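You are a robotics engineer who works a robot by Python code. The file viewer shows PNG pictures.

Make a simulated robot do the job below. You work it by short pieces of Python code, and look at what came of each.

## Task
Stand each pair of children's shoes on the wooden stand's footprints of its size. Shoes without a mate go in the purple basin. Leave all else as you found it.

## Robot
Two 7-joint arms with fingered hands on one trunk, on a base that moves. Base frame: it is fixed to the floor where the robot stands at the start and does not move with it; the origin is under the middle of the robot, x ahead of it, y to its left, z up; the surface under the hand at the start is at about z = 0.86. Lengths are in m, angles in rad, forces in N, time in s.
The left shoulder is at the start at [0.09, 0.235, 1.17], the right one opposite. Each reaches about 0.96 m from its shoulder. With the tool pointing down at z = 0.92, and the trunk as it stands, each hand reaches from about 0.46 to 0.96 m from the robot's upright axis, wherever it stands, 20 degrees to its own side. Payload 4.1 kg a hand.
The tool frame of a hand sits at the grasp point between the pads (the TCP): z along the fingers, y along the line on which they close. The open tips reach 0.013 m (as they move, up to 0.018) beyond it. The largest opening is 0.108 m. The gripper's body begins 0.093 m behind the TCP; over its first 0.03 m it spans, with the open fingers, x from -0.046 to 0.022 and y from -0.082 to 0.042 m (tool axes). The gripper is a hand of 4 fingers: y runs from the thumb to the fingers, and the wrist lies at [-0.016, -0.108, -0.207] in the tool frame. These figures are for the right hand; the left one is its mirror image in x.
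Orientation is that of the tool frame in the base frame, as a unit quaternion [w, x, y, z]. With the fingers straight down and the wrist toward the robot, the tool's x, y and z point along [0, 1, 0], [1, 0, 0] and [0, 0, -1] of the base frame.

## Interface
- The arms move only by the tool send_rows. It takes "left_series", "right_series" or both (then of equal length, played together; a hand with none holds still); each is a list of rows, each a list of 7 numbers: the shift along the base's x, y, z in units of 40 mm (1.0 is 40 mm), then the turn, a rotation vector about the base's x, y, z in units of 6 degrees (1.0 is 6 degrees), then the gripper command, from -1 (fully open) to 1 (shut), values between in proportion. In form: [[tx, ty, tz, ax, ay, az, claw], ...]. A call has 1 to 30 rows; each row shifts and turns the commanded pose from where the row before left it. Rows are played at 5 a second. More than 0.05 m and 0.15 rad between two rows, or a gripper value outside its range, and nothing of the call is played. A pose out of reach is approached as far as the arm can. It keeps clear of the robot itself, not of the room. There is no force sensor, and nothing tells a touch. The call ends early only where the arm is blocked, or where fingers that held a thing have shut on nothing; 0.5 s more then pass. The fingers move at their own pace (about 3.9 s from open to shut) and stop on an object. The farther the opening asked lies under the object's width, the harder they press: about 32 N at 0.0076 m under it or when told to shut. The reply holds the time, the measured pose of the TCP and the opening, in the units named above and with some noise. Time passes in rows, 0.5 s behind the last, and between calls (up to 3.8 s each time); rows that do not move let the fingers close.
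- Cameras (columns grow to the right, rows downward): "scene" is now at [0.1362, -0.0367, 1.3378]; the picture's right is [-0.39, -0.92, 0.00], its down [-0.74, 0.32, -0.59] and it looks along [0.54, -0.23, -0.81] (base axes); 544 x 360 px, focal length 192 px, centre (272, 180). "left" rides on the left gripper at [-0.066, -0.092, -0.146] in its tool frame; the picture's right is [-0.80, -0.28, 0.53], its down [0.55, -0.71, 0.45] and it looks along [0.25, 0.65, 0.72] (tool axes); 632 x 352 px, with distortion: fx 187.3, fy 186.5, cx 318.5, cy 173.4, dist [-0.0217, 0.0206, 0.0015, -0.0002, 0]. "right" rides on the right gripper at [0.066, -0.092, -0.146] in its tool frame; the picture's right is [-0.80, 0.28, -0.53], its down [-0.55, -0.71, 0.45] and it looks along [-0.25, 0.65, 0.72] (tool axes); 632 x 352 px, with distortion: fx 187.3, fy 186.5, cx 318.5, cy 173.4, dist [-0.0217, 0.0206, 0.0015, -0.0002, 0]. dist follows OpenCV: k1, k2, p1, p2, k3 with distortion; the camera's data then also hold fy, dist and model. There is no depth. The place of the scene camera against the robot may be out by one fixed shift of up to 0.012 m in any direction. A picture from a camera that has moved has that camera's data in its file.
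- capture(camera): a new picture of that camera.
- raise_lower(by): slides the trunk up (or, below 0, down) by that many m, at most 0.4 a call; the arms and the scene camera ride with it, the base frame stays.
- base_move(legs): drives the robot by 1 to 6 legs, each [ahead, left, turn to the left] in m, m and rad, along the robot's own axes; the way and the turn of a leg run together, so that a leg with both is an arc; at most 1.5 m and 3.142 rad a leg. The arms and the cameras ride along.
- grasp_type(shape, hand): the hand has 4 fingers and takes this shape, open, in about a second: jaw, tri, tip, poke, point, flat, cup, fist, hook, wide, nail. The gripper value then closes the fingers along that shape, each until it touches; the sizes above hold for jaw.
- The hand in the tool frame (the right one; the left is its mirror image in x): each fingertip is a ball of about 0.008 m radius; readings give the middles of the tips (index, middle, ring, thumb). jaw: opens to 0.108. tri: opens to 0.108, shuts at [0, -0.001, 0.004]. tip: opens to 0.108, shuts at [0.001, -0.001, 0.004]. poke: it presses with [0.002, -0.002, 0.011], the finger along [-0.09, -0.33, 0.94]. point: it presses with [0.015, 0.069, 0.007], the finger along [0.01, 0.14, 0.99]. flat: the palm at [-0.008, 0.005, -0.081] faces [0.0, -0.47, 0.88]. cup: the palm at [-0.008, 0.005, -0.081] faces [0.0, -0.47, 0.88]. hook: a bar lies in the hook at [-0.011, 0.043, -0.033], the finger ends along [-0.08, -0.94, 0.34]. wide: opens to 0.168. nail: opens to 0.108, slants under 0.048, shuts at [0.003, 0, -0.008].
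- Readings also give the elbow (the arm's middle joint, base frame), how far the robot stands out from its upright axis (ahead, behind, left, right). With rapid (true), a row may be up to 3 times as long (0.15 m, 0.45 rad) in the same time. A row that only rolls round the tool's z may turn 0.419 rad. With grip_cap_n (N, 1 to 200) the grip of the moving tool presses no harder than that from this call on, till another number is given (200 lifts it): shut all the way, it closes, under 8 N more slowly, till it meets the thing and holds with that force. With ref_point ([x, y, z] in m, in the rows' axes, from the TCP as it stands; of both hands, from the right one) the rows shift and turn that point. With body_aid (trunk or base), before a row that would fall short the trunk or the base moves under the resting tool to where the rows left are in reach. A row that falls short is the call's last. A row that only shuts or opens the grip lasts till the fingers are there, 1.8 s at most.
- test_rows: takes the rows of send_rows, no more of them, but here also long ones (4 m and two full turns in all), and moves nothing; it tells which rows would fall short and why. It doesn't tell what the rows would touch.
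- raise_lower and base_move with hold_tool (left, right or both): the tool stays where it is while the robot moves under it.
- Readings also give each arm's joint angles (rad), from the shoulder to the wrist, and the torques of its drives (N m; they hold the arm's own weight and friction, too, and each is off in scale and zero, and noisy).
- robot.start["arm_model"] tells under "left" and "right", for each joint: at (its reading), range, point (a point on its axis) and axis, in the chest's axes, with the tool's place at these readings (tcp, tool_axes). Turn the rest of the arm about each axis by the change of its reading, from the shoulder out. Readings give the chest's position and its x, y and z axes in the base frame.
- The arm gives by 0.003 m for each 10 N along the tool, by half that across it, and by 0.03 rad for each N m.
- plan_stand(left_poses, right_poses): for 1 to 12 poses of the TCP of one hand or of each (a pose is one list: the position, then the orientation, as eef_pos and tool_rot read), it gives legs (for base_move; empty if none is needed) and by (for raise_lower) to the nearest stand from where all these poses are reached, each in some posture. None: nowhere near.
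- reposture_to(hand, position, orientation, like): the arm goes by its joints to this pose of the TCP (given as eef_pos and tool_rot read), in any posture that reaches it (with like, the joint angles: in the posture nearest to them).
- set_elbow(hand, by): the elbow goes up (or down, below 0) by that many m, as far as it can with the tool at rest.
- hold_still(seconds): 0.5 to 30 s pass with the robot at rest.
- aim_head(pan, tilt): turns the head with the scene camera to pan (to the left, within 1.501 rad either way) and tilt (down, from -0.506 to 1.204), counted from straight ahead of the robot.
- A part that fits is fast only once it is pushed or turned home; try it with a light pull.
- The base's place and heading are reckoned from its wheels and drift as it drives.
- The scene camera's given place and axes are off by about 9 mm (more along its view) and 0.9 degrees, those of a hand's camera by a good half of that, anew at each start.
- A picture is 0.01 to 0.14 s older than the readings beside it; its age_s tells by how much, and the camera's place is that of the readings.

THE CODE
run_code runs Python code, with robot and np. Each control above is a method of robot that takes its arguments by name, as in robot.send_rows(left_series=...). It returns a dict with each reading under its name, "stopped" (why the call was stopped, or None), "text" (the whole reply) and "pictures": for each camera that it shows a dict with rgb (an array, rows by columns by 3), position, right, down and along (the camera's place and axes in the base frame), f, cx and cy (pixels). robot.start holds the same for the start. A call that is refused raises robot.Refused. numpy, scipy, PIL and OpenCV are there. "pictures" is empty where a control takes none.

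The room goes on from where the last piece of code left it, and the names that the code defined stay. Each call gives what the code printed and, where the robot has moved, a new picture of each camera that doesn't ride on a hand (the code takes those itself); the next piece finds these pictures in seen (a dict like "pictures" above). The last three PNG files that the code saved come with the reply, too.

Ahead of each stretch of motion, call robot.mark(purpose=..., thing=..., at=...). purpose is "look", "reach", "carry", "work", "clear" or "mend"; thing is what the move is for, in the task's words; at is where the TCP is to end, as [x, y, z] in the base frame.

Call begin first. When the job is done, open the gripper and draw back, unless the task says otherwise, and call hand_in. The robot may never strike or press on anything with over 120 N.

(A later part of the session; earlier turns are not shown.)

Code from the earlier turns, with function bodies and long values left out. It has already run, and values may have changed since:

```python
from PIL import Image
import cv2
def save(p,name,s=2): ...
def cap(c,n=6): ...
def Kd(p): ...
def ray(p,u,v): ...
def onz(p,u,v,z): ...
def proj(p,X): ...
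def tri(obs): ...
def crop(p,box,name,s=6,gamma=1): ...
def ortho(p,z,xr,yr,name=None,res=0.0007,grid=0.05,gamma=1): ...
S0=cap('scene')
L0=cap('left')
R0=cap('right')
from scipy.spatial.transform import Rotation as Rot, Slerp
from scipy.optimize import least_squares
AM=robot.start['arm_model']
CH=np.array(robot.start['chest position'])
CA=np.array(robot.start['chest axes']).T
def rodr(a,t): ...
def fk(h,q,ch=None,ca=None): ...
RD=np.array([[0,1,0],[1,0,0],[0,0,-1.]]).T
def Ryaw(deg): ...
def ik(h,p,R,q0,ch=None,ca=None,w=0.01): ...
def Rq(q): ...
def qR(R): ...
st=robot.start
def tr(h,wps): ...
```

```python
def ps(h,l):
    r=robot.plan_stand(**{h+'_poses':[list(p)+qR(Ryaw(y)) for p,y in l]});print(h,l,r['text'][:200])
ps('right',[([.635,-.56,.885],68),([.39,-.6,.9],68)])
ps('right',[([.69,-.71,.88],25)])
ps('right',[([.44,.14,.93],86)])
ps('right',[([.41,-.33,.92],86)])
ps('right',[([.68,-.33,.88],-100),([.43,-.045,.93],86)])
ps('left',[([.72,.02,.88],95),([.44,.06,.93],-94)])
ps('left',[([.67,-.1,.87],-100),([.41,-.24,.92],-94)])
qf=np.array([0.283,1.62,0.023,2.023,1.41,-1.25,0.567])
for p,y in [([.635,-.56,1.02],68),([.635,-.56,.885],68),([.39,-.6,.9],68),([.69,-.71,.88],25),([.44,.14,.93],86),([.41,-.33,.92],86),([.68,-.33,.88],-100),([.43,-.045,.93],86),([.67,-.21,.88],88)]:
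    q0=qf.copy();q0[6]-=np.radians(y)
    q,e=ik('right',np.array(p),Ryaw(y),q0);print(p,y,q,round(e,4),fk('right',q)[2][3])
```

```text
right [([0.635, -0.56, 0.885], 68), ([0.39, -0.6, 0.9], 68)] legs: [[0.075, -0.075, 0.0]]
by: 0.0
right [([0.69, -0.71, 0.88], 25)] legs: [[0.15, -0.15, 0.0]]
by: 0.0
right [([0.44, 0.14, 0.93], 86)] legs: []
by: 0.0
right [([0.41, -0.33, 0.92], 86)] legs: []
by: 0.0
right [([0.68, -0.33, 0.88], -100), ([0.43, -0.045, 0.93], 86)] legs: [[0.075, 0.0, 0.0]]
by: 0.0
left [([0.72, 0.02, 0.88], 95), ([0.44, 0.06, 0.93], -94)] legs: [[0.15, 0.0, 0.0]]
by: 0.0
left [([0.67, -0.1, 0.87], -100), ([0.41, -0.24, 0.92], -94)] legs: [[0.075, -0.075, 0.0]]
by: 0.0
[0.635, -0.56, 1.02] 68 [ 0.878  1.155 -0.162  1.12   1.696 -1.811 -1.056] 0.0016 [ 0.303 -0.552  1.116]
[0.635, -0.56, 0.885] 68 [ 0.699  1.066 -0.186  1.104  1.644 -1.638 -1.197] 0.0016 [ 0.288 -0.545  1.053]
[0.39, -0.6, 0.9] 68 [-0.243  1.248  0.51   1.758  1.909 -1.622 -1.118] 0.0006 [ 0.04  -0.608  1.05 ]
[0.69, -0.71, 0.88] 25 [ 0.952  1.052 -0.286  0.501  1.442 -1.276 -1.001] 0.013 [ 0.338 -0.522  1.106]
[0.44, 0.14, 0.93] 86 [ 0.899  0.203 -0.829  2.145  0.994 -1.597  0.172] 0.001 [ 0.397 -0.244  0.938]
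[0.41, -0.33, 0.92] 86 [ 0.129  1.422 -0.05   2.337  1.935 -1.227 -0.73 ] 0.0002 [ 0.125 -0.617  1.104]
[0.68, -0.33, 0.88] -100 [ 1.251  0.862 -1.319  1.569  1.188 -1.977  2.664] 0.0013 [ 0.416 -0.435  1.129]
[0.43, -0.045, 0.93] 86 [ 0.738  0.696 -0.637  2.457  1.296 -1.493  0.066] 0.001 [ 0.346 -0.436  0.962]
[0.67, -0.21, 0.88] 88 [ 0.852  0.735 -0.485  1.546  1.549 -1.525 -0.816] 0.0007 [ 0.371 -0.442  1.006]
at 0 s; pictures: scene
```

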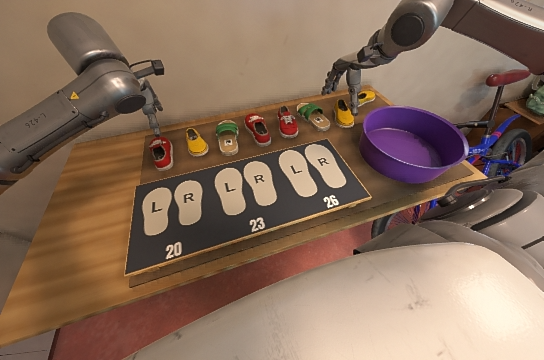

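```python
from scipy.interpolate import PchipInterpolator
CMD={h:dict(p=np.array(st[h+'_eef_pos']),R=Rq(st[h+'_tool_rot']),g=-1.) for h in ['left','right']}
def gw(w): return float(np.clip(1-2*w/0.108,-1,1))
def path(h,wps,vp=0.036,vr=0.135,blend=0.04,ease=True):
    # wps: (p,R,g); polyline with rounded corners
    c=CMD[h];Pp=[c['p']]+[np.array(w[0],float) for w in wps];Rs=[c['R']]+[w[1] for w in wps];G=[c['g']]+[w[2] for w in wps]
    s=[0]
    for i in range(len(wps)):
        s.append(s[-1]+max(np.linalg.norm(Pp[i+1]-Pp[i])/vp,Rot.from_matrix(Rs[i+1]@Rs[i].T).magnitude()/vr,1e-3))
    s=np.array(s);Pp=np.array(Pp);sl=Slerp(s,Rot.from_matrix(Rs));T=s[-1]
    if ease and T>2.0:
        n=int(np.ceil(T-2.0));w=np.r_[.35,.7,np.ones(n),.65,.3]
    else: w=np.ones(int(np.ceil(T)))
    ts=np.minimum(np.cumsum(w)/w.sum()*T,T);out=[];b=blend/vp
    for t in ts:
        bb=min(b,t,T-t);tt=np.linspace(t-bb,t+bb,11)
        p=np.array([np.interp(tt,s,Pp[:,k]).mean() for k in range(3)])
        out.append((p,sl(np.clip(tt,0,T)).mean().as_matrix(),float(np.interp(t,s,G))))
    return out
def rows_of(h,pts):
    p,R=CMD[h]['p'],CMD[h]['R'];rows=[]
    for q,Q,g in pts:
        rows.append([float(x) for x in np.r_[(q-p)/.04,np.degrees(Rot.from_matrix(Q@R.T).as_rotvec())/6,g]]);p,R=q,Q
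    return rows
def rep(r,h):
    global LAST;LAST=r
    e=np.degrees(Rot.from_matrix(Rq(r[h+'_tool_rot'])@CMD[h]['R'].T).as_rotvec())
    print(h,'t',r['time_s'],'stopped',r['stopped'],'pos',r[h+'_eef_pos'],'err',np.round(1000*(np.array(r[h+'_eef_pos'])-CMD[h]['p']),1),'rot err',np.round(e,1),'w',r[h+'_grip_width'],'\n   q',r[h+'_joint angles'],'elbow',r[h+'_elbow'],'chest',r['chest position'],'\n   tq',r[h+'_joint torques'])
def play(h,pts,**kw):
    k=int(np.ceil(len(pts)/30));n=int(np.ceil(len(pts)/k))
    for i in range(0,len(pts),n):
        seg=pts[i:i+n];r=robot.send_rows(**{h+'_series':rows_of(h,seg)},**kw)
        CMD[h]=dict(p=seg[-1][0],R=seg[-1][1],g=seg[-1][2]);rep(r,h)
        if r['stopped']: print(r['text']);raise RuntimeError('stopped')
    return r
def test(h,pts):
    idx=np.unique(np.round(np.linspace(0,len(pts)-1,min(30,len(pts)))).astype(int))
    r=robot.test_rows(**{h+'_series':rows_of(h,[pts[i] for i in idx])});t=r['text'].split('\n')[0];print(len(pts),'rows:',t);return 'every row' in t
pts=path('left',[([.69,.13,1.0],Ryaw(-89),gw(.088))])
if test('left',pts):
    robot.mark(purpose='reach',thing='red shoe 23 R',at=[.69,.13,1.0])
    r=play('left',pts);print(r['text']);print(r['pictures'].keys())
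    L1=cap('left');save(L1,'a.png',2);ortho(L1,0.875,(0.55,0.87),(-0.3,0.22),'b.png',res=0.0004,gamma=.8)
```

```text
14 rows: every row is in reach
left t 3.8 stopped None pos [0.6881, 0.131, 1.0016] err [-1.9  1.   1.6] rot err [-0.2 -0.   0.1] w 0.0894 
   q [1.189, 0.791, -0.714, 1.525, 1.759, -1.442, -0.641] elbow [0.4209, 0.424, 1.1162] chest [0.0042, -0.002, 1.1567] 
   tq [23.38, 7.17, 11.07, 0.58, -0.12, 1.02, -0.07]
time_s: 3.8
left_eef_pos: [0.6881, 0.131, 1.0016]
left_tool_rot: [0.002, 1.0, 0.01, 0.0]
left_grip_width: 0.0894
left_shape: jaw
left_fingertips: [[-0.0086, 0.0514, 0.0046], [0.0105, 0.0524, 0.0035], [0.0269, 0.0537, -0.0004], [0.0064, -0.0516, 0.0034]]
left_joint angles: [1.189, 0.791, -0.714, 1.525, 1.759, -1.442, -0.641]
left_joint torques: [23.38, 7.17, 11.07, 0.58, -0.12, 1.02, -0.07]
left_elbow: [0.4209, 0.424, 1.1162]
right_eef_pos: [0.5052, -0.4073, 1.0405]
right_tool_rot: [-0.001, 0.707, 0.707, 0.0]
right_grip_width: 0.108
right_shape: jaw
right_fingertips: [[0.0085, 0.0607, 0.004], [-0.0098, 0.0618, 0.0041], [-0.0274, 0.062, 0.0003], [-0.0071, -0.0613, 0.0018]]
right_joint angles: [0.278, 1.621, 0.024, 2.021, -1.724, 1.25, -2.576]
right_joint torques: [10.7, 16.55, 10.2, -0.31, 0.61, -0.83, -0.02]
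right_elbow: [0.1367, -0.6173, 1.1887]
left joints allow a turn about the tool's z of: [2.269, -4.014]
trunk travel left (down, up): [-0.663, 0.277]
robot x, y, heading: [0.0017, 0.001, -0.002]
stands out: [0.753, 0.289, 0.505, 0.69]
chest position: [0.0042, -0.002, 1.1567]
chest axes: [[1.0, 0.0, -0.0038], [0.0, 1.0, 0.0011], [0.0038, -0.0011, 1.0]]
head pan, tilt: [-0.405, 0.934]
dict_keys([])
at 4 s; pictures: scene, a.png, b.png
```

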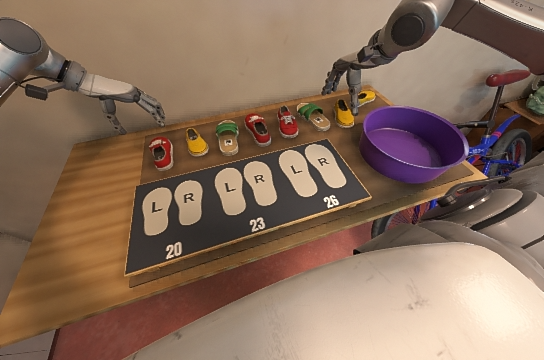

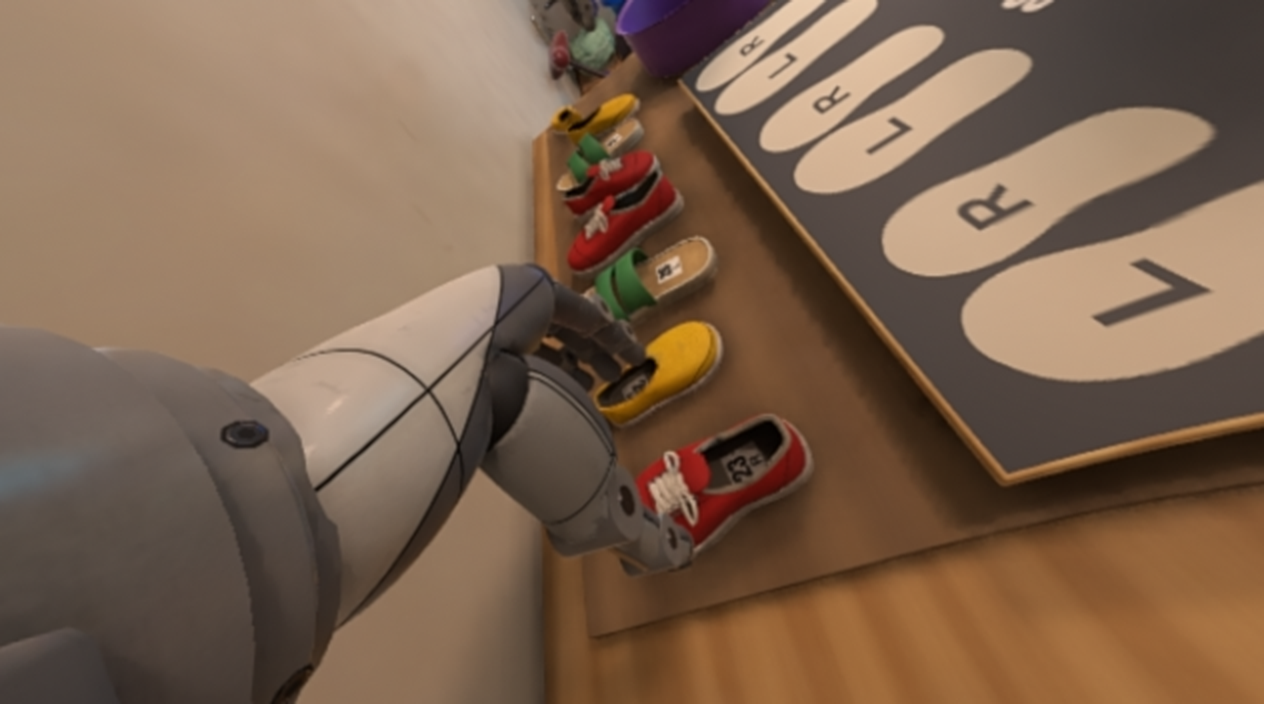

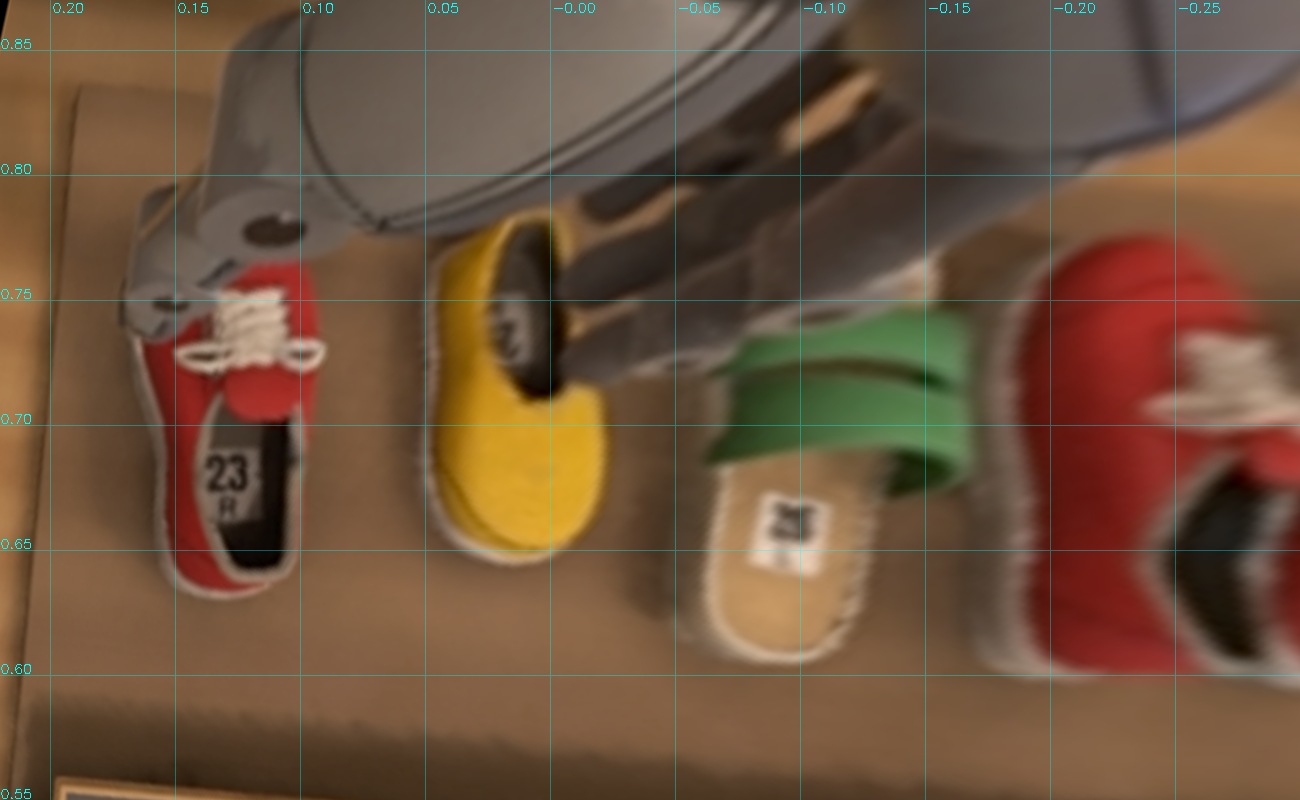

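```python
def Rt(yaw,tilt=0,roll=0):
    # tilt about tool y ; roll about tool x
    return Ryaw(yaw)@Rot.from_euler('y',tilt,degrees=True).as_matrix()@Rot.from_euler('x',roll,degrees=True).as_matrix()
qs=np.array(LAST['right_joint angles'])
for t in [0,-10,-15,-20]:
  for p,y in [([.675,-.70,1.0],25),([.675,-.705,.88],25),([.44,.14,.93],86)]:
    q0=np.array([.9,1.1,-.4,1,1.4,-1.3,-.9]) if y==25 else np.array([1.5,.3,-1.2,2,1,-1.6,0])
    q,e=ik('right',np.array(p),Rt(y,t),q0,w=.003);print(t,p,Rt(y,t)[:,2],q,round(e,4),fk('right',q)[2][3])
q,e=ik('right',np.array([.66,-.675,1.0]),Rt(25,-15),np.array([.9,1.1,-.4,1,1.4,-1.3,-.9]),w=.003)
for s in np.linspace(0,1,9):
    a,b,c=fk('right',qs+(q-qs)*s);print(a,b[:,2],c[5],c[3])
S1=cap('scene');crop(S1,(50,50,180,150),'a.png',8,.8)
```

```text
0 [0.675, -0.7, 1.0] [ 0.  0. -1.] [ 1.053  1.174 -0.346  0.636  1.484 -1.441 -0.849] 0.0001 [ 0.324 -0.54   1.157]
0 [0.675, -0.705, 0.88] [ 0.  0. -1.] [ 0.995  1.059 -0.358  0.422  1.51  -1.291 -1.054] 0.0007 [ 0.343 -0.52   1.117]
0 [0.44, 0.14, 0.93] [ 0.  0. -1.] [ 1.069  0.367 -1.004  2.161  1.079 -1.355  0.304] 0.0 [ 0.433 -0.286  1.005]
-10 [0.675, -0.7, 1.0] [ 0.073 -0.157 -0.985] [ 0.816  1.255 -0.29   1.025  1.446 -1.291 -0.695] 0.0 [ 0.273 -0.571  1.126]
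-10 [0.675, -0.705, 0.88] [ 0.073 -0.157 -0.985] [ 0.682  1.153 -0.287  0.959  1.436 -1.125 -0.797] 0.0 [ 0.27  -0.562  1.072]
-10 [0.44, 0.14, 0.93] [ 0.173 -0.012 -0.985] [ 1.07   0.357 -1.075  2.233  0.88  -1.398  0.326] 0.0 [ 0.433 -0.281  1.003]
-15 [0.675, -0.7, 1.0] [ 0.109 -0.235 -0.966] [ 0.735  1.277 -0.268  1.15   1.391 -1.223 -0.647] 0.0 [ 0.255 -0.579  1.118]
-15 [0.675, -0.705, 0.88] [ 0.109 -0.235 -0.966] [ 0.601  1.17  -0.272  1.09   1.362 -1.051 -0.732] 0.0 [ 0.251 -0.57   1.062]
-15 [0.44, 0.14, 0.93] [ 0.258 -0.018 -0.966] [ 1.07   0.349 -1.117  2.263  0.777 -1.423  0.332] 0.0 [ 0.432 -0.278  1.001]
-20 [0.675, -0.7, 1.0] [ 0.145 -0.31  -0.94 ] [ 0.662  1.288 -0.242  1.254  1.316 -1.165 -0.604] 0.0001 [ 0.241 -0.585  1.109]
-20 [0.675, -0.705, 0.88] [ 0.145 -0.31  -0.94 ] [ 0.532  1.173 -0.25   1.194  1.264 -0.991 -0.674] 0.0001 [ 0.235 -0.574  1.052]
-20 [0.44, 0.14, 0.93] [ 0.341 -0.024 -0.94 ] [ 1.071  0.341 -1.162  2.288  0.672 -1.448  0.335] 0.0 [ 0.432 -0.275  0.999]
[ 0.501 -0.407  1.044] [-0.     0.001 -1.   ] [ 0.393 -0.423  1.25 ] [ 0.132 -0.618  1.189]
[ 0.531 -0.314  1.126] [ 0.077  0.633 -0.771] [ 0.406 -0.444  1.276] [ 0.141 -0.618  1.177]
[ 0.568 -0.296  1.259] [ 0.187  0.967 -0.173] [ 0.422 -0.475  1.298] [ 0.151 -0.616  1.165]
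[ 0.613 -0.372  1.379] [0.346 0.803 0.486] [ 0.44  -0.515  1.312] [ 0.162 -0.614  1.154]
[ 0.66  -0.514  1.427] [0.514 0.224 0.828] [ 0.461 -0.559  1.314] [ 0.174 -0.611  1.143]
[ 0.696 -0.661  1.378] [ 0.62  -0.435  0.653] [ 0.482 -0.604  1.302] [ 0.187 -0.607  1.134]
[ 0.71  -0.749  1.252] [ 0.596 -0.8    0.069] [ 0.503 -0.642  1.277] [ 0.201 -0.602  1.125]
[ 0.697 -0.749  1.106] [ 0.416 -0.695 -0.586] [ 0.525 -0.671  1.243] [ 0.215 -0.597  1.117]
[ 0.66  -0.675  1.   ] [ 0.109 -0.235 -0.966] [ 0.546 -0.686  1.204] [ 0.229 -0.59   1.11 ]
at 4 s; pictures: a.png
```

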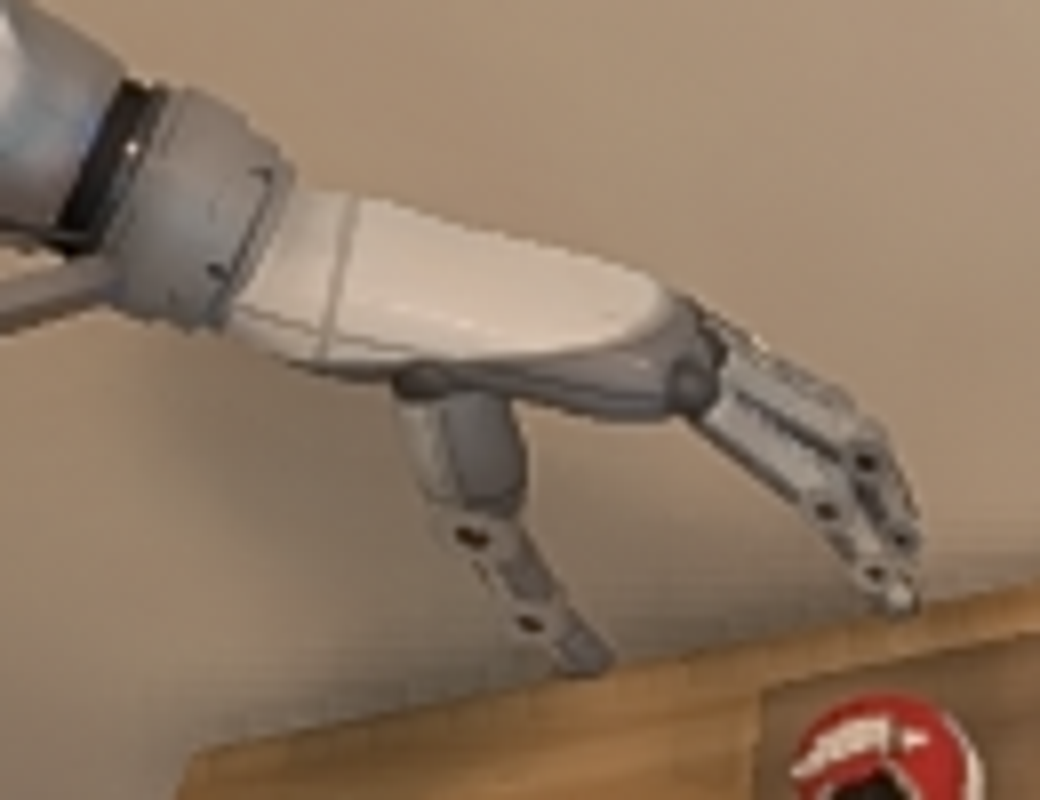

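```python
tp=np.array([.635,-.66,1.06]);tR=Rt(25,-10)
q,e=ik('right',tp,tR,np.array([.8,1.25,-.3,1.2,1.4,-1.4,-.7]),w=.003);print(q,e)
robot.mark(purpose='reach',thing='far yellow shoe',at=list(tp))
try:
    r=robot.reposture_to(hand='right',position=[float(x) for x in tp],orientation=[float(x) for x in qR(tR)],like=[float(x) for x in q])
    CMD['right']=dict(p=tp,R=tR,g=-1.);rep(r,'right');print(r['text'])
    R1=cap('right');save(R1,'a.png',2);ortho(R1,0.875,(0.5,0.85),(-0.82,-0.15),'c.png',res=0.0004,gamma=.7)
except robot.Refused as ex: print('refused',ex)
```

```text
[ 0.663  1.369 -0.143  1.356  1.472 -1.367 -0.469] 3.3742580507340124e-05
right t 8.8 stopped None pos [0.6346, -0.6599, 1.0611] err [-0.4  0.1  1.1] rot err [-0.1  0.1  0.2] w 0.108 
   q [0.646, 1.381, -0.126, 1.377, 1.477, -1.372, -0.461] elbow [0.2194, -0.5961, 1.1388] chest [0.0045, -0.0023, 1.1565] 
   tq [16.26, 19.14, 9.32, 3.21, -0.52, 0.72, -0.05]
time_s: 8.8
left_eef_pos: [0.6885, 0.1312, 1.002]
left_tool_rot: [0.002, 1.0, 0.01, 0.0]
left_grip_width: 0.0894
left_shape: jaw
left_fingertips: [[-0.0086, 0.0514, 0.0046], [0.0105, 0.0524, 0.0035], [0.0269, 0.0537, -0.0004], [0.0064, -0.0516, 0.0034]]
left_joint angles: [1.194, 0.801, -0.728, 1.531, 1.77, -1.431, -0.639]
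left_joint torques: [24.02, 6.38, 10.96, 0.01, -0.29, 1.0, -0.07]
left_elbow: [0.4201, 0.4224, 1.1183]
right_eef_pos: [0.6346, -0.6599, 1.0611]
right_tool_rot: [0.073, 0.534, 0.841, -0.048]
right_grip_width: 0.108
right_shape: jaw
right_fingertips: [[0.0085, 0.0607, 0.004], [-0.0098, 0.0618, 0.0041], [-0.0274, 0.062, 0.0003], [-0.0071, -0.0613, 0.0018]]
right_joint angles: [0.646, 1.381, -0.126, 1.377, 1.477, -1.372, -0.461]
right_joint torques: [16.26, 19.14, 9.32, 3.21, -0.52, 0.72, -0.05]
right_elbow: [0.2194, -0.5961, 1.1388]
trunk travel left (down, up): [-0.663, 0.277]
robot x, y, heading: [0.0017, 0.001, -0.002]
stands out: [0.753, 0.289, 0.507, 0.728]
chest position: [0.0045, -0.0023, 1.1565]
chest axes: [[1.0, 0.0, -0.0041], [0.0, 1.0, 0.0014], [0.0041, -0.0014, 1.0]]
head pan, tilt: [-0.405, 0.934]
at 9 s; pictures: scene, a.png, c.png
```

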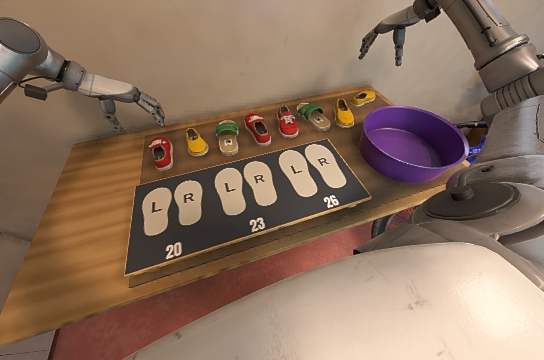

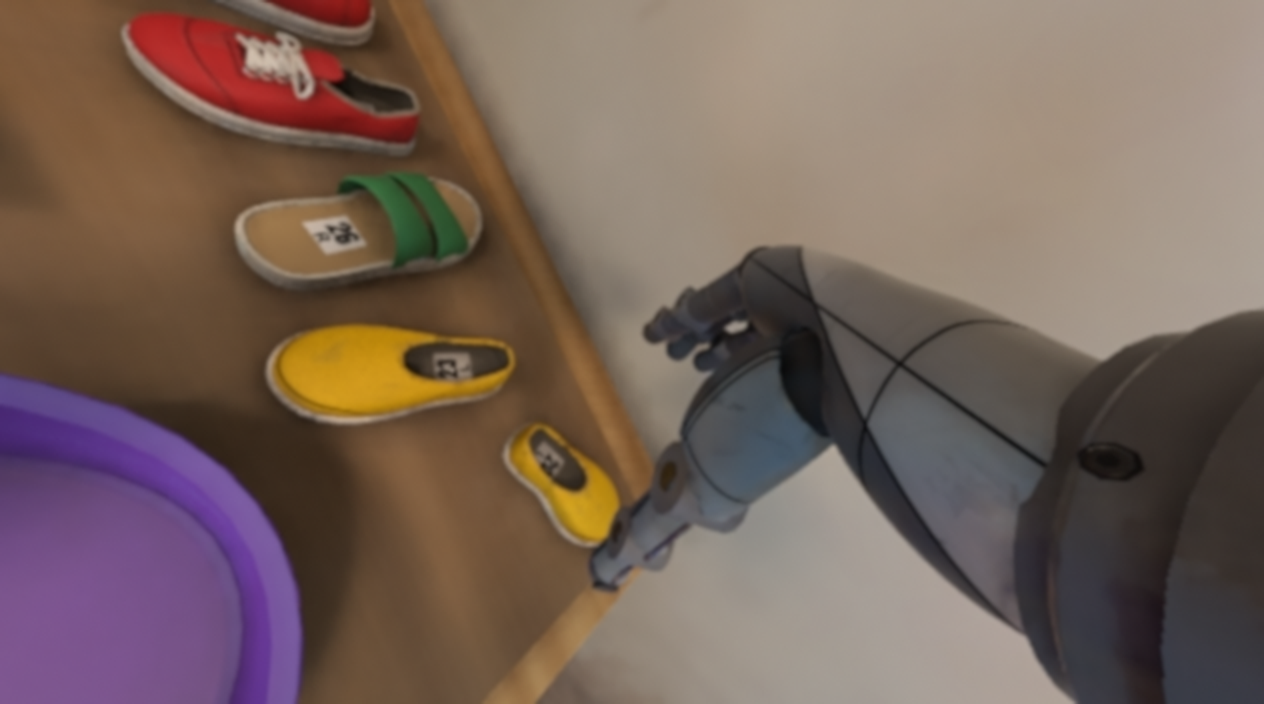

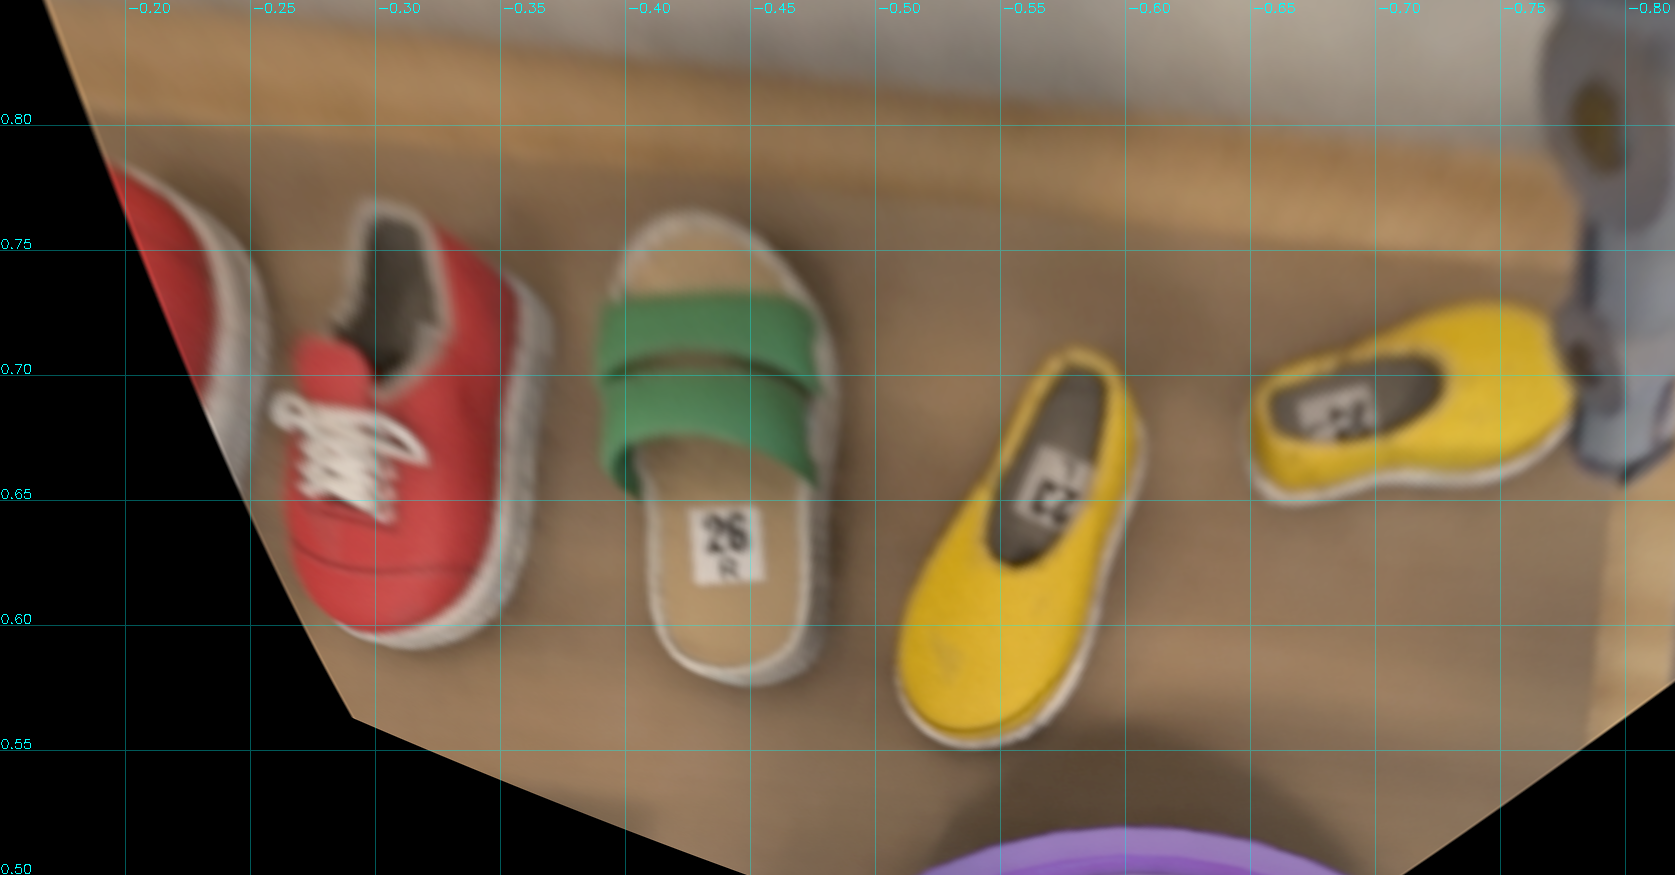

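```python
S2=cap('scene',10)
ims=[ortho(p,0.91,(0.3,0.58),(-0.43,0.23),None,res=0.0005) for p in (S2,L1,R0)]
Image.fromarray(np.vstack(ims)).save('a.png')
crop(S2,(290,75,390,140),'b.png',12,.8)
```

```text
at 9 s; pictures: a.png, b.png
```

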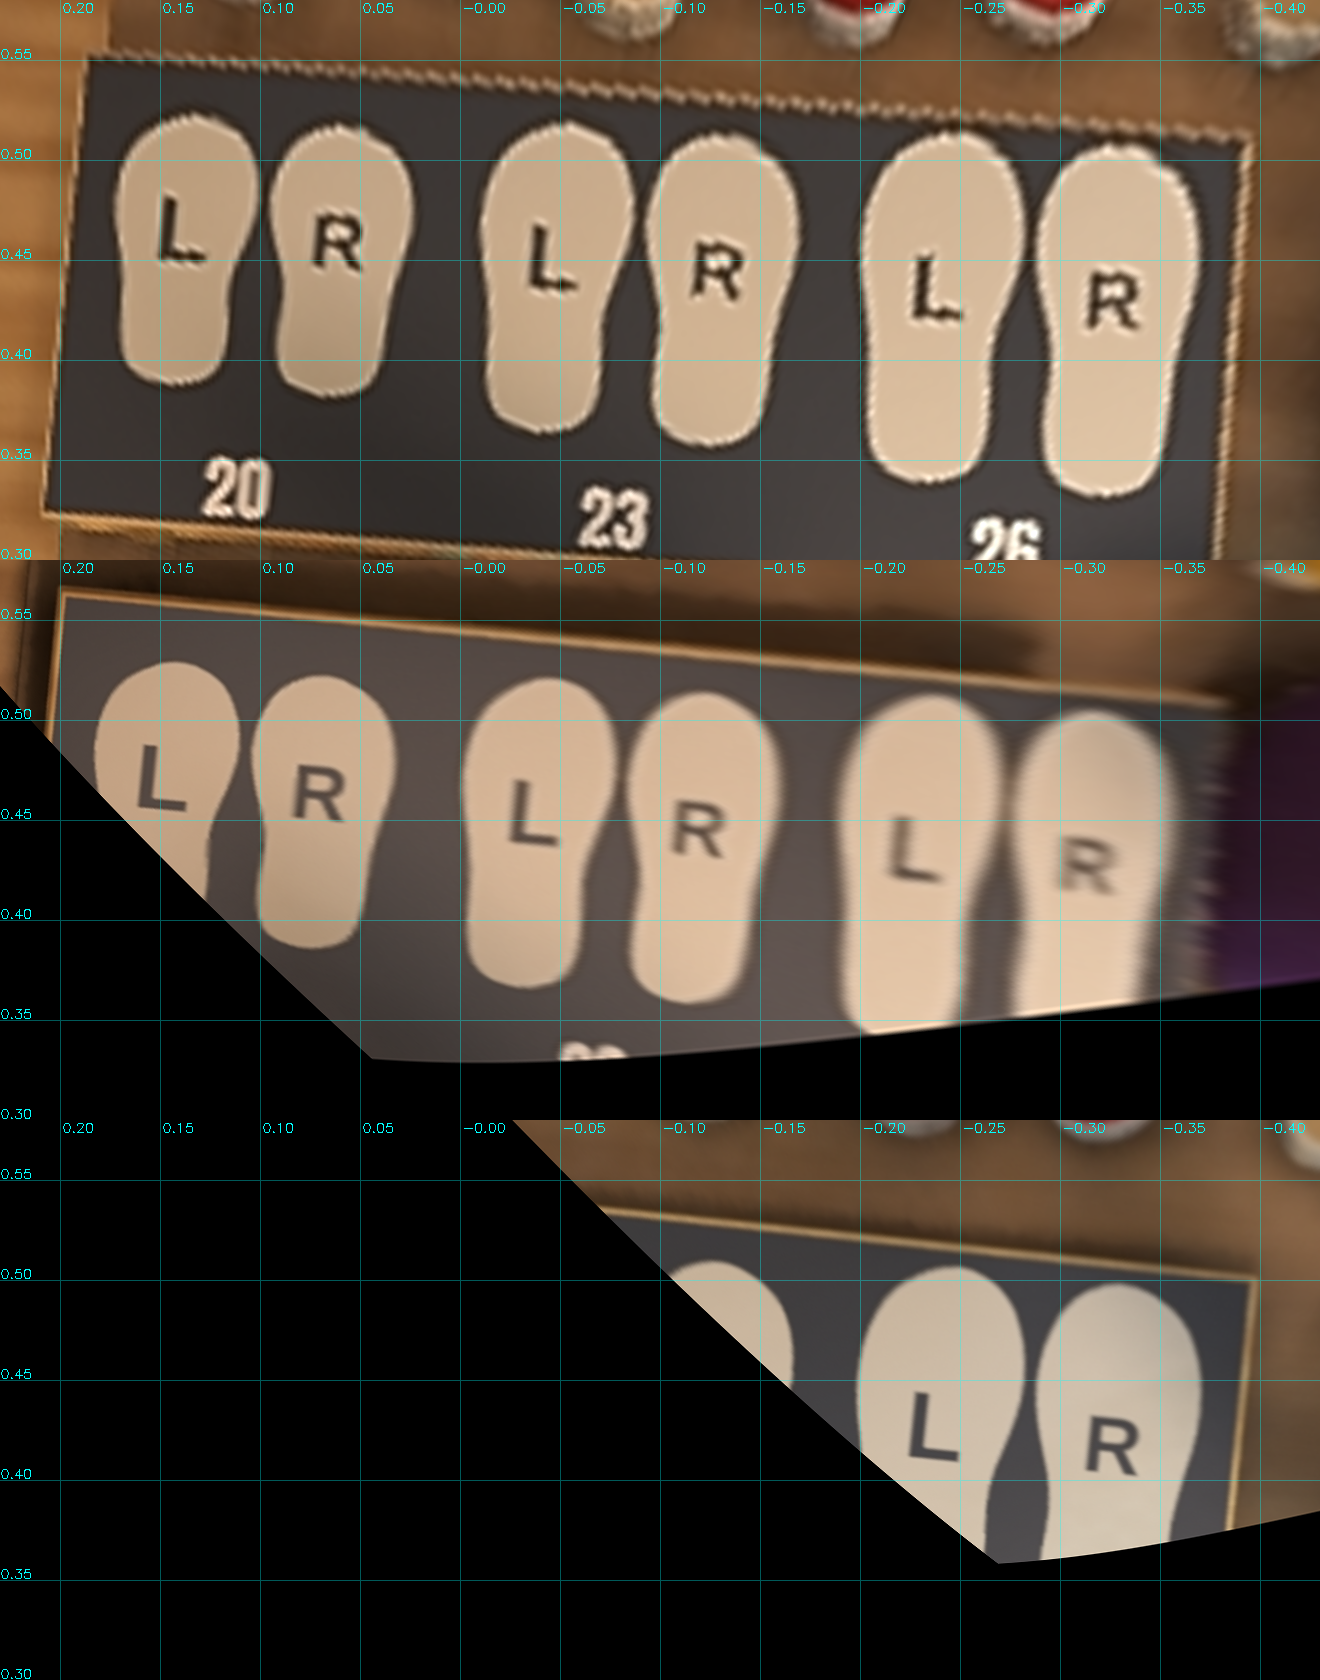

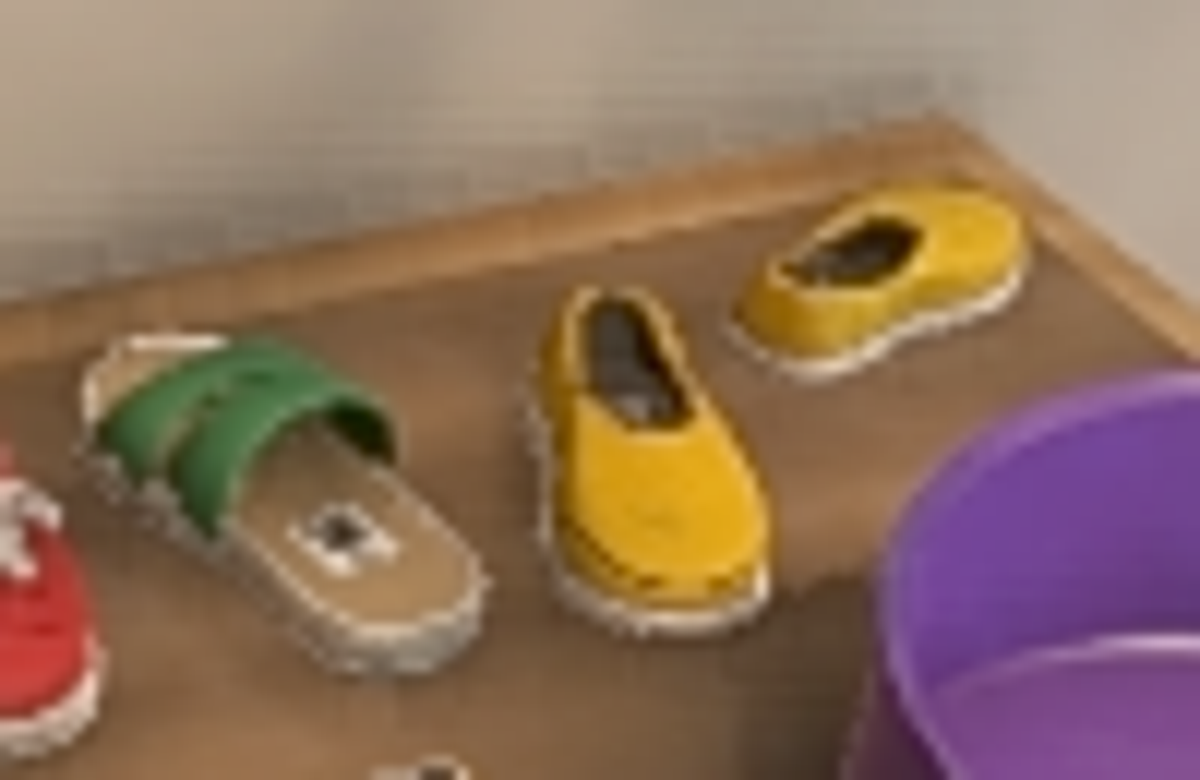

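```python
V={'S':(S2,'scene'),'L0':(L0,'left'),'L1':(L1,'left'),'R0':(R0,'right'),'R1':(R1,'right')}
def opx(v,z,top,left,res,c,r): return proj(V[v][0],[top-r*res,left-c*res,z])[0]
OB=[]
def ob(n,v,uv,s=.6): OB.append((n,v,np.array(uv,float),s))
stp={'cFL':[(88,57),(64,593),None],'L20':[(164,258),(139,803),None],'R20':[(338,241),(320,793),None],'L23':[(534,285),(512,838),None],'R23':[(718,270),(698,829),None],'L26':[(916,315),(893,875),(912,1454)],'R26':[(1113,299),(1088,866),(1113,1445)],'cFR':[(1249,138),(1228,706),(1256,1278)],
 'h20R':[(329,397),(309,947),None],'h23L':[(543,432),(523,987),None],'h23R':[(706,445),(686,1003),None],'t23R':[(720,134),(703,692),(712,1261)],'t26L':[(950,131),(932,695),(950,1266)],'t26R':[(1118,145),(1093,711),(1118,1283)]}
for n,l in stp.items():
    for k,v in enumerate(['S','L1','R0']):
        if l[k]: ob('s_'+n,v,opx(v,.91,.58,.23,.0005,l[k][0],l[k][1]-560*k),1.2 if n[0] in 'ht' else .5)
ob('gL','L0',opx('L0',.875,.87,.22,.0004,781,546),.4);ob('gL','L1',opx('L1',.875,.87,.22,.0004,790,534),.4);ob('gL','R0',opx('R0',.875,.85,.05,.0005,265,374));ob('gL','S',[139.5+617/7,79.5+437/7])
ob('gR','R0',opx('R0',.875,.85,.05,.0005,1003,430),.4);ob('gR','R1',opx('R1',.875,.85,-.15,.0004,727,544),.4);ob('gR','S',[289.5+343/12,74.5+540/12])
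ob('t_mFL','L0',opx('L0',.875,.87,.22,.0004,102,98));ob('t_mFL','L1',opx('L1',.875,.87,.22,.0004,79,87));ob('t_mFL','S',[139.5+38/7,79.5+395/7],1)
ob('lace','L0',opx('L0',.875,.87,.22,.0004,264,356));ob('lace','L1',opx('L1',.875,.87,.22,.0004,323,352))
ob('l23','L0',opx('L0',.875,.87,.22,.0004,222,484));ob('l23','L1',opx('L1',.875,.87,.22,.0004,226,473))
ob('y2','L0',opx('L0',.875,.87,.22,.0004,510,408),1);ob('y2','L1',opx('L1',.875,.87,.22,.0004,540,399),1);ob('y2','S',[139.5+375/7,79.5+420/7],1)
ob('y7','R1',opx('R1',.875,.85,-.15,.0004,1008,566),1);ob('y7','S',[289.5+660/12,74.5+430/12],1)
# line: mat far edge
LN=[]
def matedge(v,ys):
    p=V[v][0];g=cv2.GaussianBlur(p['rgb'][:,:,0].astype(np.float32),(0,0),.5)
    for y in ys:
        xs=0.817+0.09*y+np.arange(-.018,.014,.0003)-(0.015 if v=='S' else 0);pr=0
        for dy in np.linspace(-.01,.01,9):
            uv=proj(p,np.stack([xs+.09*dy,np.full_like(xs,y+dy),np.full_like(xs,.875)],1)).astype(np.float32)
            pr=pr+cv2.remap(g,uv[None,:,0],uv[None,:,1],cv2.INTER_CUBIC)[0]
        from scipy.ndimage import gaussian_filter1d
        i=np.argmax(gaussian_filter1d(pr,4,order=1));LN.append((v,proj(p,[xs[i],y,.875])[0]));print(v,y,round(xs[i],4),end='; ')
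matedge('L0',[.14,.06,-.04,-.15,-.26]);matedge('R0',[-.03,-.15,-.27,-.39]);matedge('R1',[-.22,-.36,-.5,-.62,-.73]);matedge('S',[.08,-.04,-.17,-.29,-.54,-.66])
KN=[]  # known 3D points seen by scene
pl=np.array(LAST['left_eef_pos']);Rl=Rq(LAST['left_tool_rot']);ft=np.array(LAST['left_fingertips'])
KN.append(('S',pl+Rl@ft[0],np.array([49.5+897/8,49.5+593/8])));KN.append(('S',pl+Rl@ft[3],np.array([49.5+587/8,49.5+652/8])))
CAL={c:np.zeros(6) for c in ['scene','left','right']}
def cor(p,c,cal=None):
    x=(cal or CAL)[c];R=np.array([p['right'],p['down'],p['along']]).T;R2=R@Rot.from_rotvec(x[3:]).as_matrix()
    q=dict(p);q['position']=np.array(p['position'])+R@x[:3];q['right'],q['down'],q['along']=R2.T;return q
def BA():
    global CAL,PT,ZT,ZS
    names=sorted({o[0] for o in OB});X0=[]
    for n in names: X0.append(tri([(V[v][0],*uv) for m,v,uv,s in OB if m==n])[0])
    def un(x): return dict(scene=x[:6],left=x[6:12],right=x[12:18]),x[18:22],dict(zip(names,x[22:].reshape(-1,3)))
    def f(x):
        cal,(zt,zs,a,b),X=un(x);C={v:cor(p,c,cal) for v,(p,c) in V.items()};r=[]
        for n,v,uv,s in OB: r+=list((proj(C[v],X[n])[0]-uv)/s)
        for v,Xk,uv in KN: r+=list((proj(C[v],Xk)[0]-uv)/1.)
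        for v,uv in LN:
            P_=onz(C[v],*uv,zt);r.append((P_[0]-a-b*P_[1])/(.0025 if v=='S' else .001))
        for n in names:
            if n[:2]=='s_': r.append((X[n][2]-zs)/.0003)
            if n[:2]=='t_': r.append((X[n][2]-zt)/.0003)
        r.append((X['gL'][2]-X['gR'][2])/.0005);r.append((zt-.86)/.005)
        r+=list(cal['scene']/[.008,.008,.01,.01,.01,.01])
        for c in ['left','right']: r+=list(cal[c]/[.003,.003,.004,.006,.006,.006])
        return np.array(r)
    s=least_squares(f,np.r_[np.zeros(18),.86,.91,.83,.09,np.ravel(X0)],x_scale=.01)
    CAL,g,PT=un(s.x);ZT,ZS=g[:2];sd=np.sqrt(np.diag(np.linalg.inv(s.jac.T@s.jac)))
    with np.printoptions(precision=4): print('\nrms',np.sqrt(np.mean(s.fun**2)),'max',np.abs(s.fun).max(),CAL,g,sd[:22],PT,sep='\n')
BA()
```

```text
L0 0.14 0.8284; L0 0.06 0.82; L0 -0.04 0.8095; L0 -0.15 0.7987; L0 -0.26 0.7879; R0 -0.03 0.8182; R0 -0.15 0.8053; R0 -0.27 0.7912; R0 -0.39 0.7813; R1 -0.22 0.802; R1 -0.36 0.7864; R1 -0.5 0.7789; R1 -0.62 0.7594; R1 -0.73 0.7471; S 0.08 0.8059; S -0.04 0.7981; S -0.17 0.7894; S -0.29 0.7822; S -0.54 0.7648; S -0.66 0.7543; 
rms
0.6698123770225125
max
5.8667414173411565
{'scene': array([ 0.0044,  0.0046, -0.0161,  0.002 , -0.0047,  0.0175]), 'left': array([-0.0016, -0.0041, -0.0028,  0.0027,  0.0013, -0.0036]), 'right': array([ 0.0003, -0.0012,  0.0045, -0.0002, -0.0032, -0.0061])}
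[0.8638 0.9115 0.8298 0.0972]
[0.0034 0.0027 0.0028 0.0039 0.0045 0.0025 0.0015 0.0014 0.0017 0.0029 0.0037 0.0025 0.0019 0.002  0.0019 0.0036 0.0038 0.0021 0.0025 0.0017 0.0017 0.0024]
{'gL': array([ 0.6531, -0.0937,  0.8844]), 'gR': array([ 0.6298, -0.4475,  0.8843]), 'l23': array([0.678 , 0.1278, 0.881 ]), 'lace': array([0.7158, 0.102 , 0.9074]), 's_L20': array([0.4531, 0.1571, 0.9115]), 's_L23': array([ 0.4349, -0.0335,  0.9115]), 's_L26': array([ 0.4153, -0.2289,  0.9115]), 's_R20': array([0.4585, 0.0655, 0.9116]), 's_R23': array([ 0.4398, -0.128 ,  0.9115]), 's_R26': array([ 0.4203, -0.3279,  0.9116]), 's_cFL': array([0.56  , 0.1954, 0.9115]), 's_cFR': array([ 0.5027, -0.3979,  0.9116]), 's_h20R': array([0.3797, 0.0707, 0.9115]), 's_h23L': array([ 0.3591, -0.0385,  0.9115]), 's_h23R': array([ 0.3508, -0.1216,  0.9115]), 's_t23R': array([ 0.5096, -0.1303,  0.9115]), 's_t26L': array([ 0.508 , -0.2472,  0.9115]), 's_t26R': array([ 0.4999, -0.3301,  0.9115]), 't_mFL': array([0.8447, 0.1844, 0.8638]), 'y2': array([0.7027, 0.0137, 0.8953]), 'y7': array([ 0.6169, -0.5586,  0.8999])}
at 9 s; pictures: none, as the robot has not moved
```

```python
del LN[11];BA()
def C(v): return cor(*V[v])
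ims=[ortho(C(v),ZT+.01,(0.54,0.78),(-0.82,-0.48),None,res=0.0004,grid=.02,gamma=.8) for v in ('R1','S')]
Image.fromarray(np.hstack(ims)).save('a.png')
ortho(C('S'),ZS,(0.3,0.58),(-0.43,0.23),'b.png',res=0.0004)
```

```text
rms
0.4419059397573232
max
1.8799057567123776
{'scene': array([ 0.0046,  0.0055, -0.0166,  0.0022, -0.0047,  0.0188]), 'left': array([-0.0014, -0.004 , -0.0029,  0.0031,  0.0013, -0.002 ]), 'right': array([ 0.0001, -0.0005,  0.004 , -0.001 , -0.0026, -0.005 ])}
[0.8641 0.911  0.8292 0.0998]
[0.0034 0.0027 0.0028 0.0039 0.0045 0.0025 0.0015 0.0014 0.0017 0.0029 0.0037 0.0025 0.0019 0.002  0.0019 0.0036 0.0038 0.0021 0.0025 0.0017 0.0017 0.0025]
{'gL': array([ 0.6528, -0.0938,  0.8839]), 'gR': array([ 0.6294, -0.4481,  0.8838]), 'l23': array([0.678 , 0.1279, 0.8807]), 'lace': array([0.7158, 0.102 , 0.9071]), 's_L20': array([0.453 , 0.1575, 0.911 ]), 's_L23': array([ 0.4345, -0.0333,  0.9109]), 's_L26': array([ 0.4146, -0.2288,  0.9109]), 's_R20': array([0.4582, 0.0658, 0.9111]), 's_R23': array([ 0.4392, -0.1279,  0.911 ]), 's_R26': array([ 0.4195, -0.328 ,  0.911 ]), 's_cFL': array([0.56  , 0.1957, 0.9109]), 's_cFR': array([ 0.5019, -0.3982,  0.911 ]), 's_h20R': array([0.3794, 0.0711, 0.911 ]), 's_h23L': array([ 0.3586, -0.0382,  0.911 ]), 's_h23R': array([ 0.3502, -0.1214,  0.911 ]), 's_t23R': array([ 0.5092, -0.1302,  0.911 ]), 's_t26L': array([ 0.5074, -0.2473,  0.911 ]), 's_t26R': array([ 0.4991, -0.3304,  0.911 ]), 't_mFL': array([0.8447, 0.1843, 0.8641]), 'y2': array([0.7026, 0.0136, 0.895 ]), 'y7': array([ 0.6165, -0.5591,  0.8992])}
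at 9 s; pictures: a.png, b.png
```

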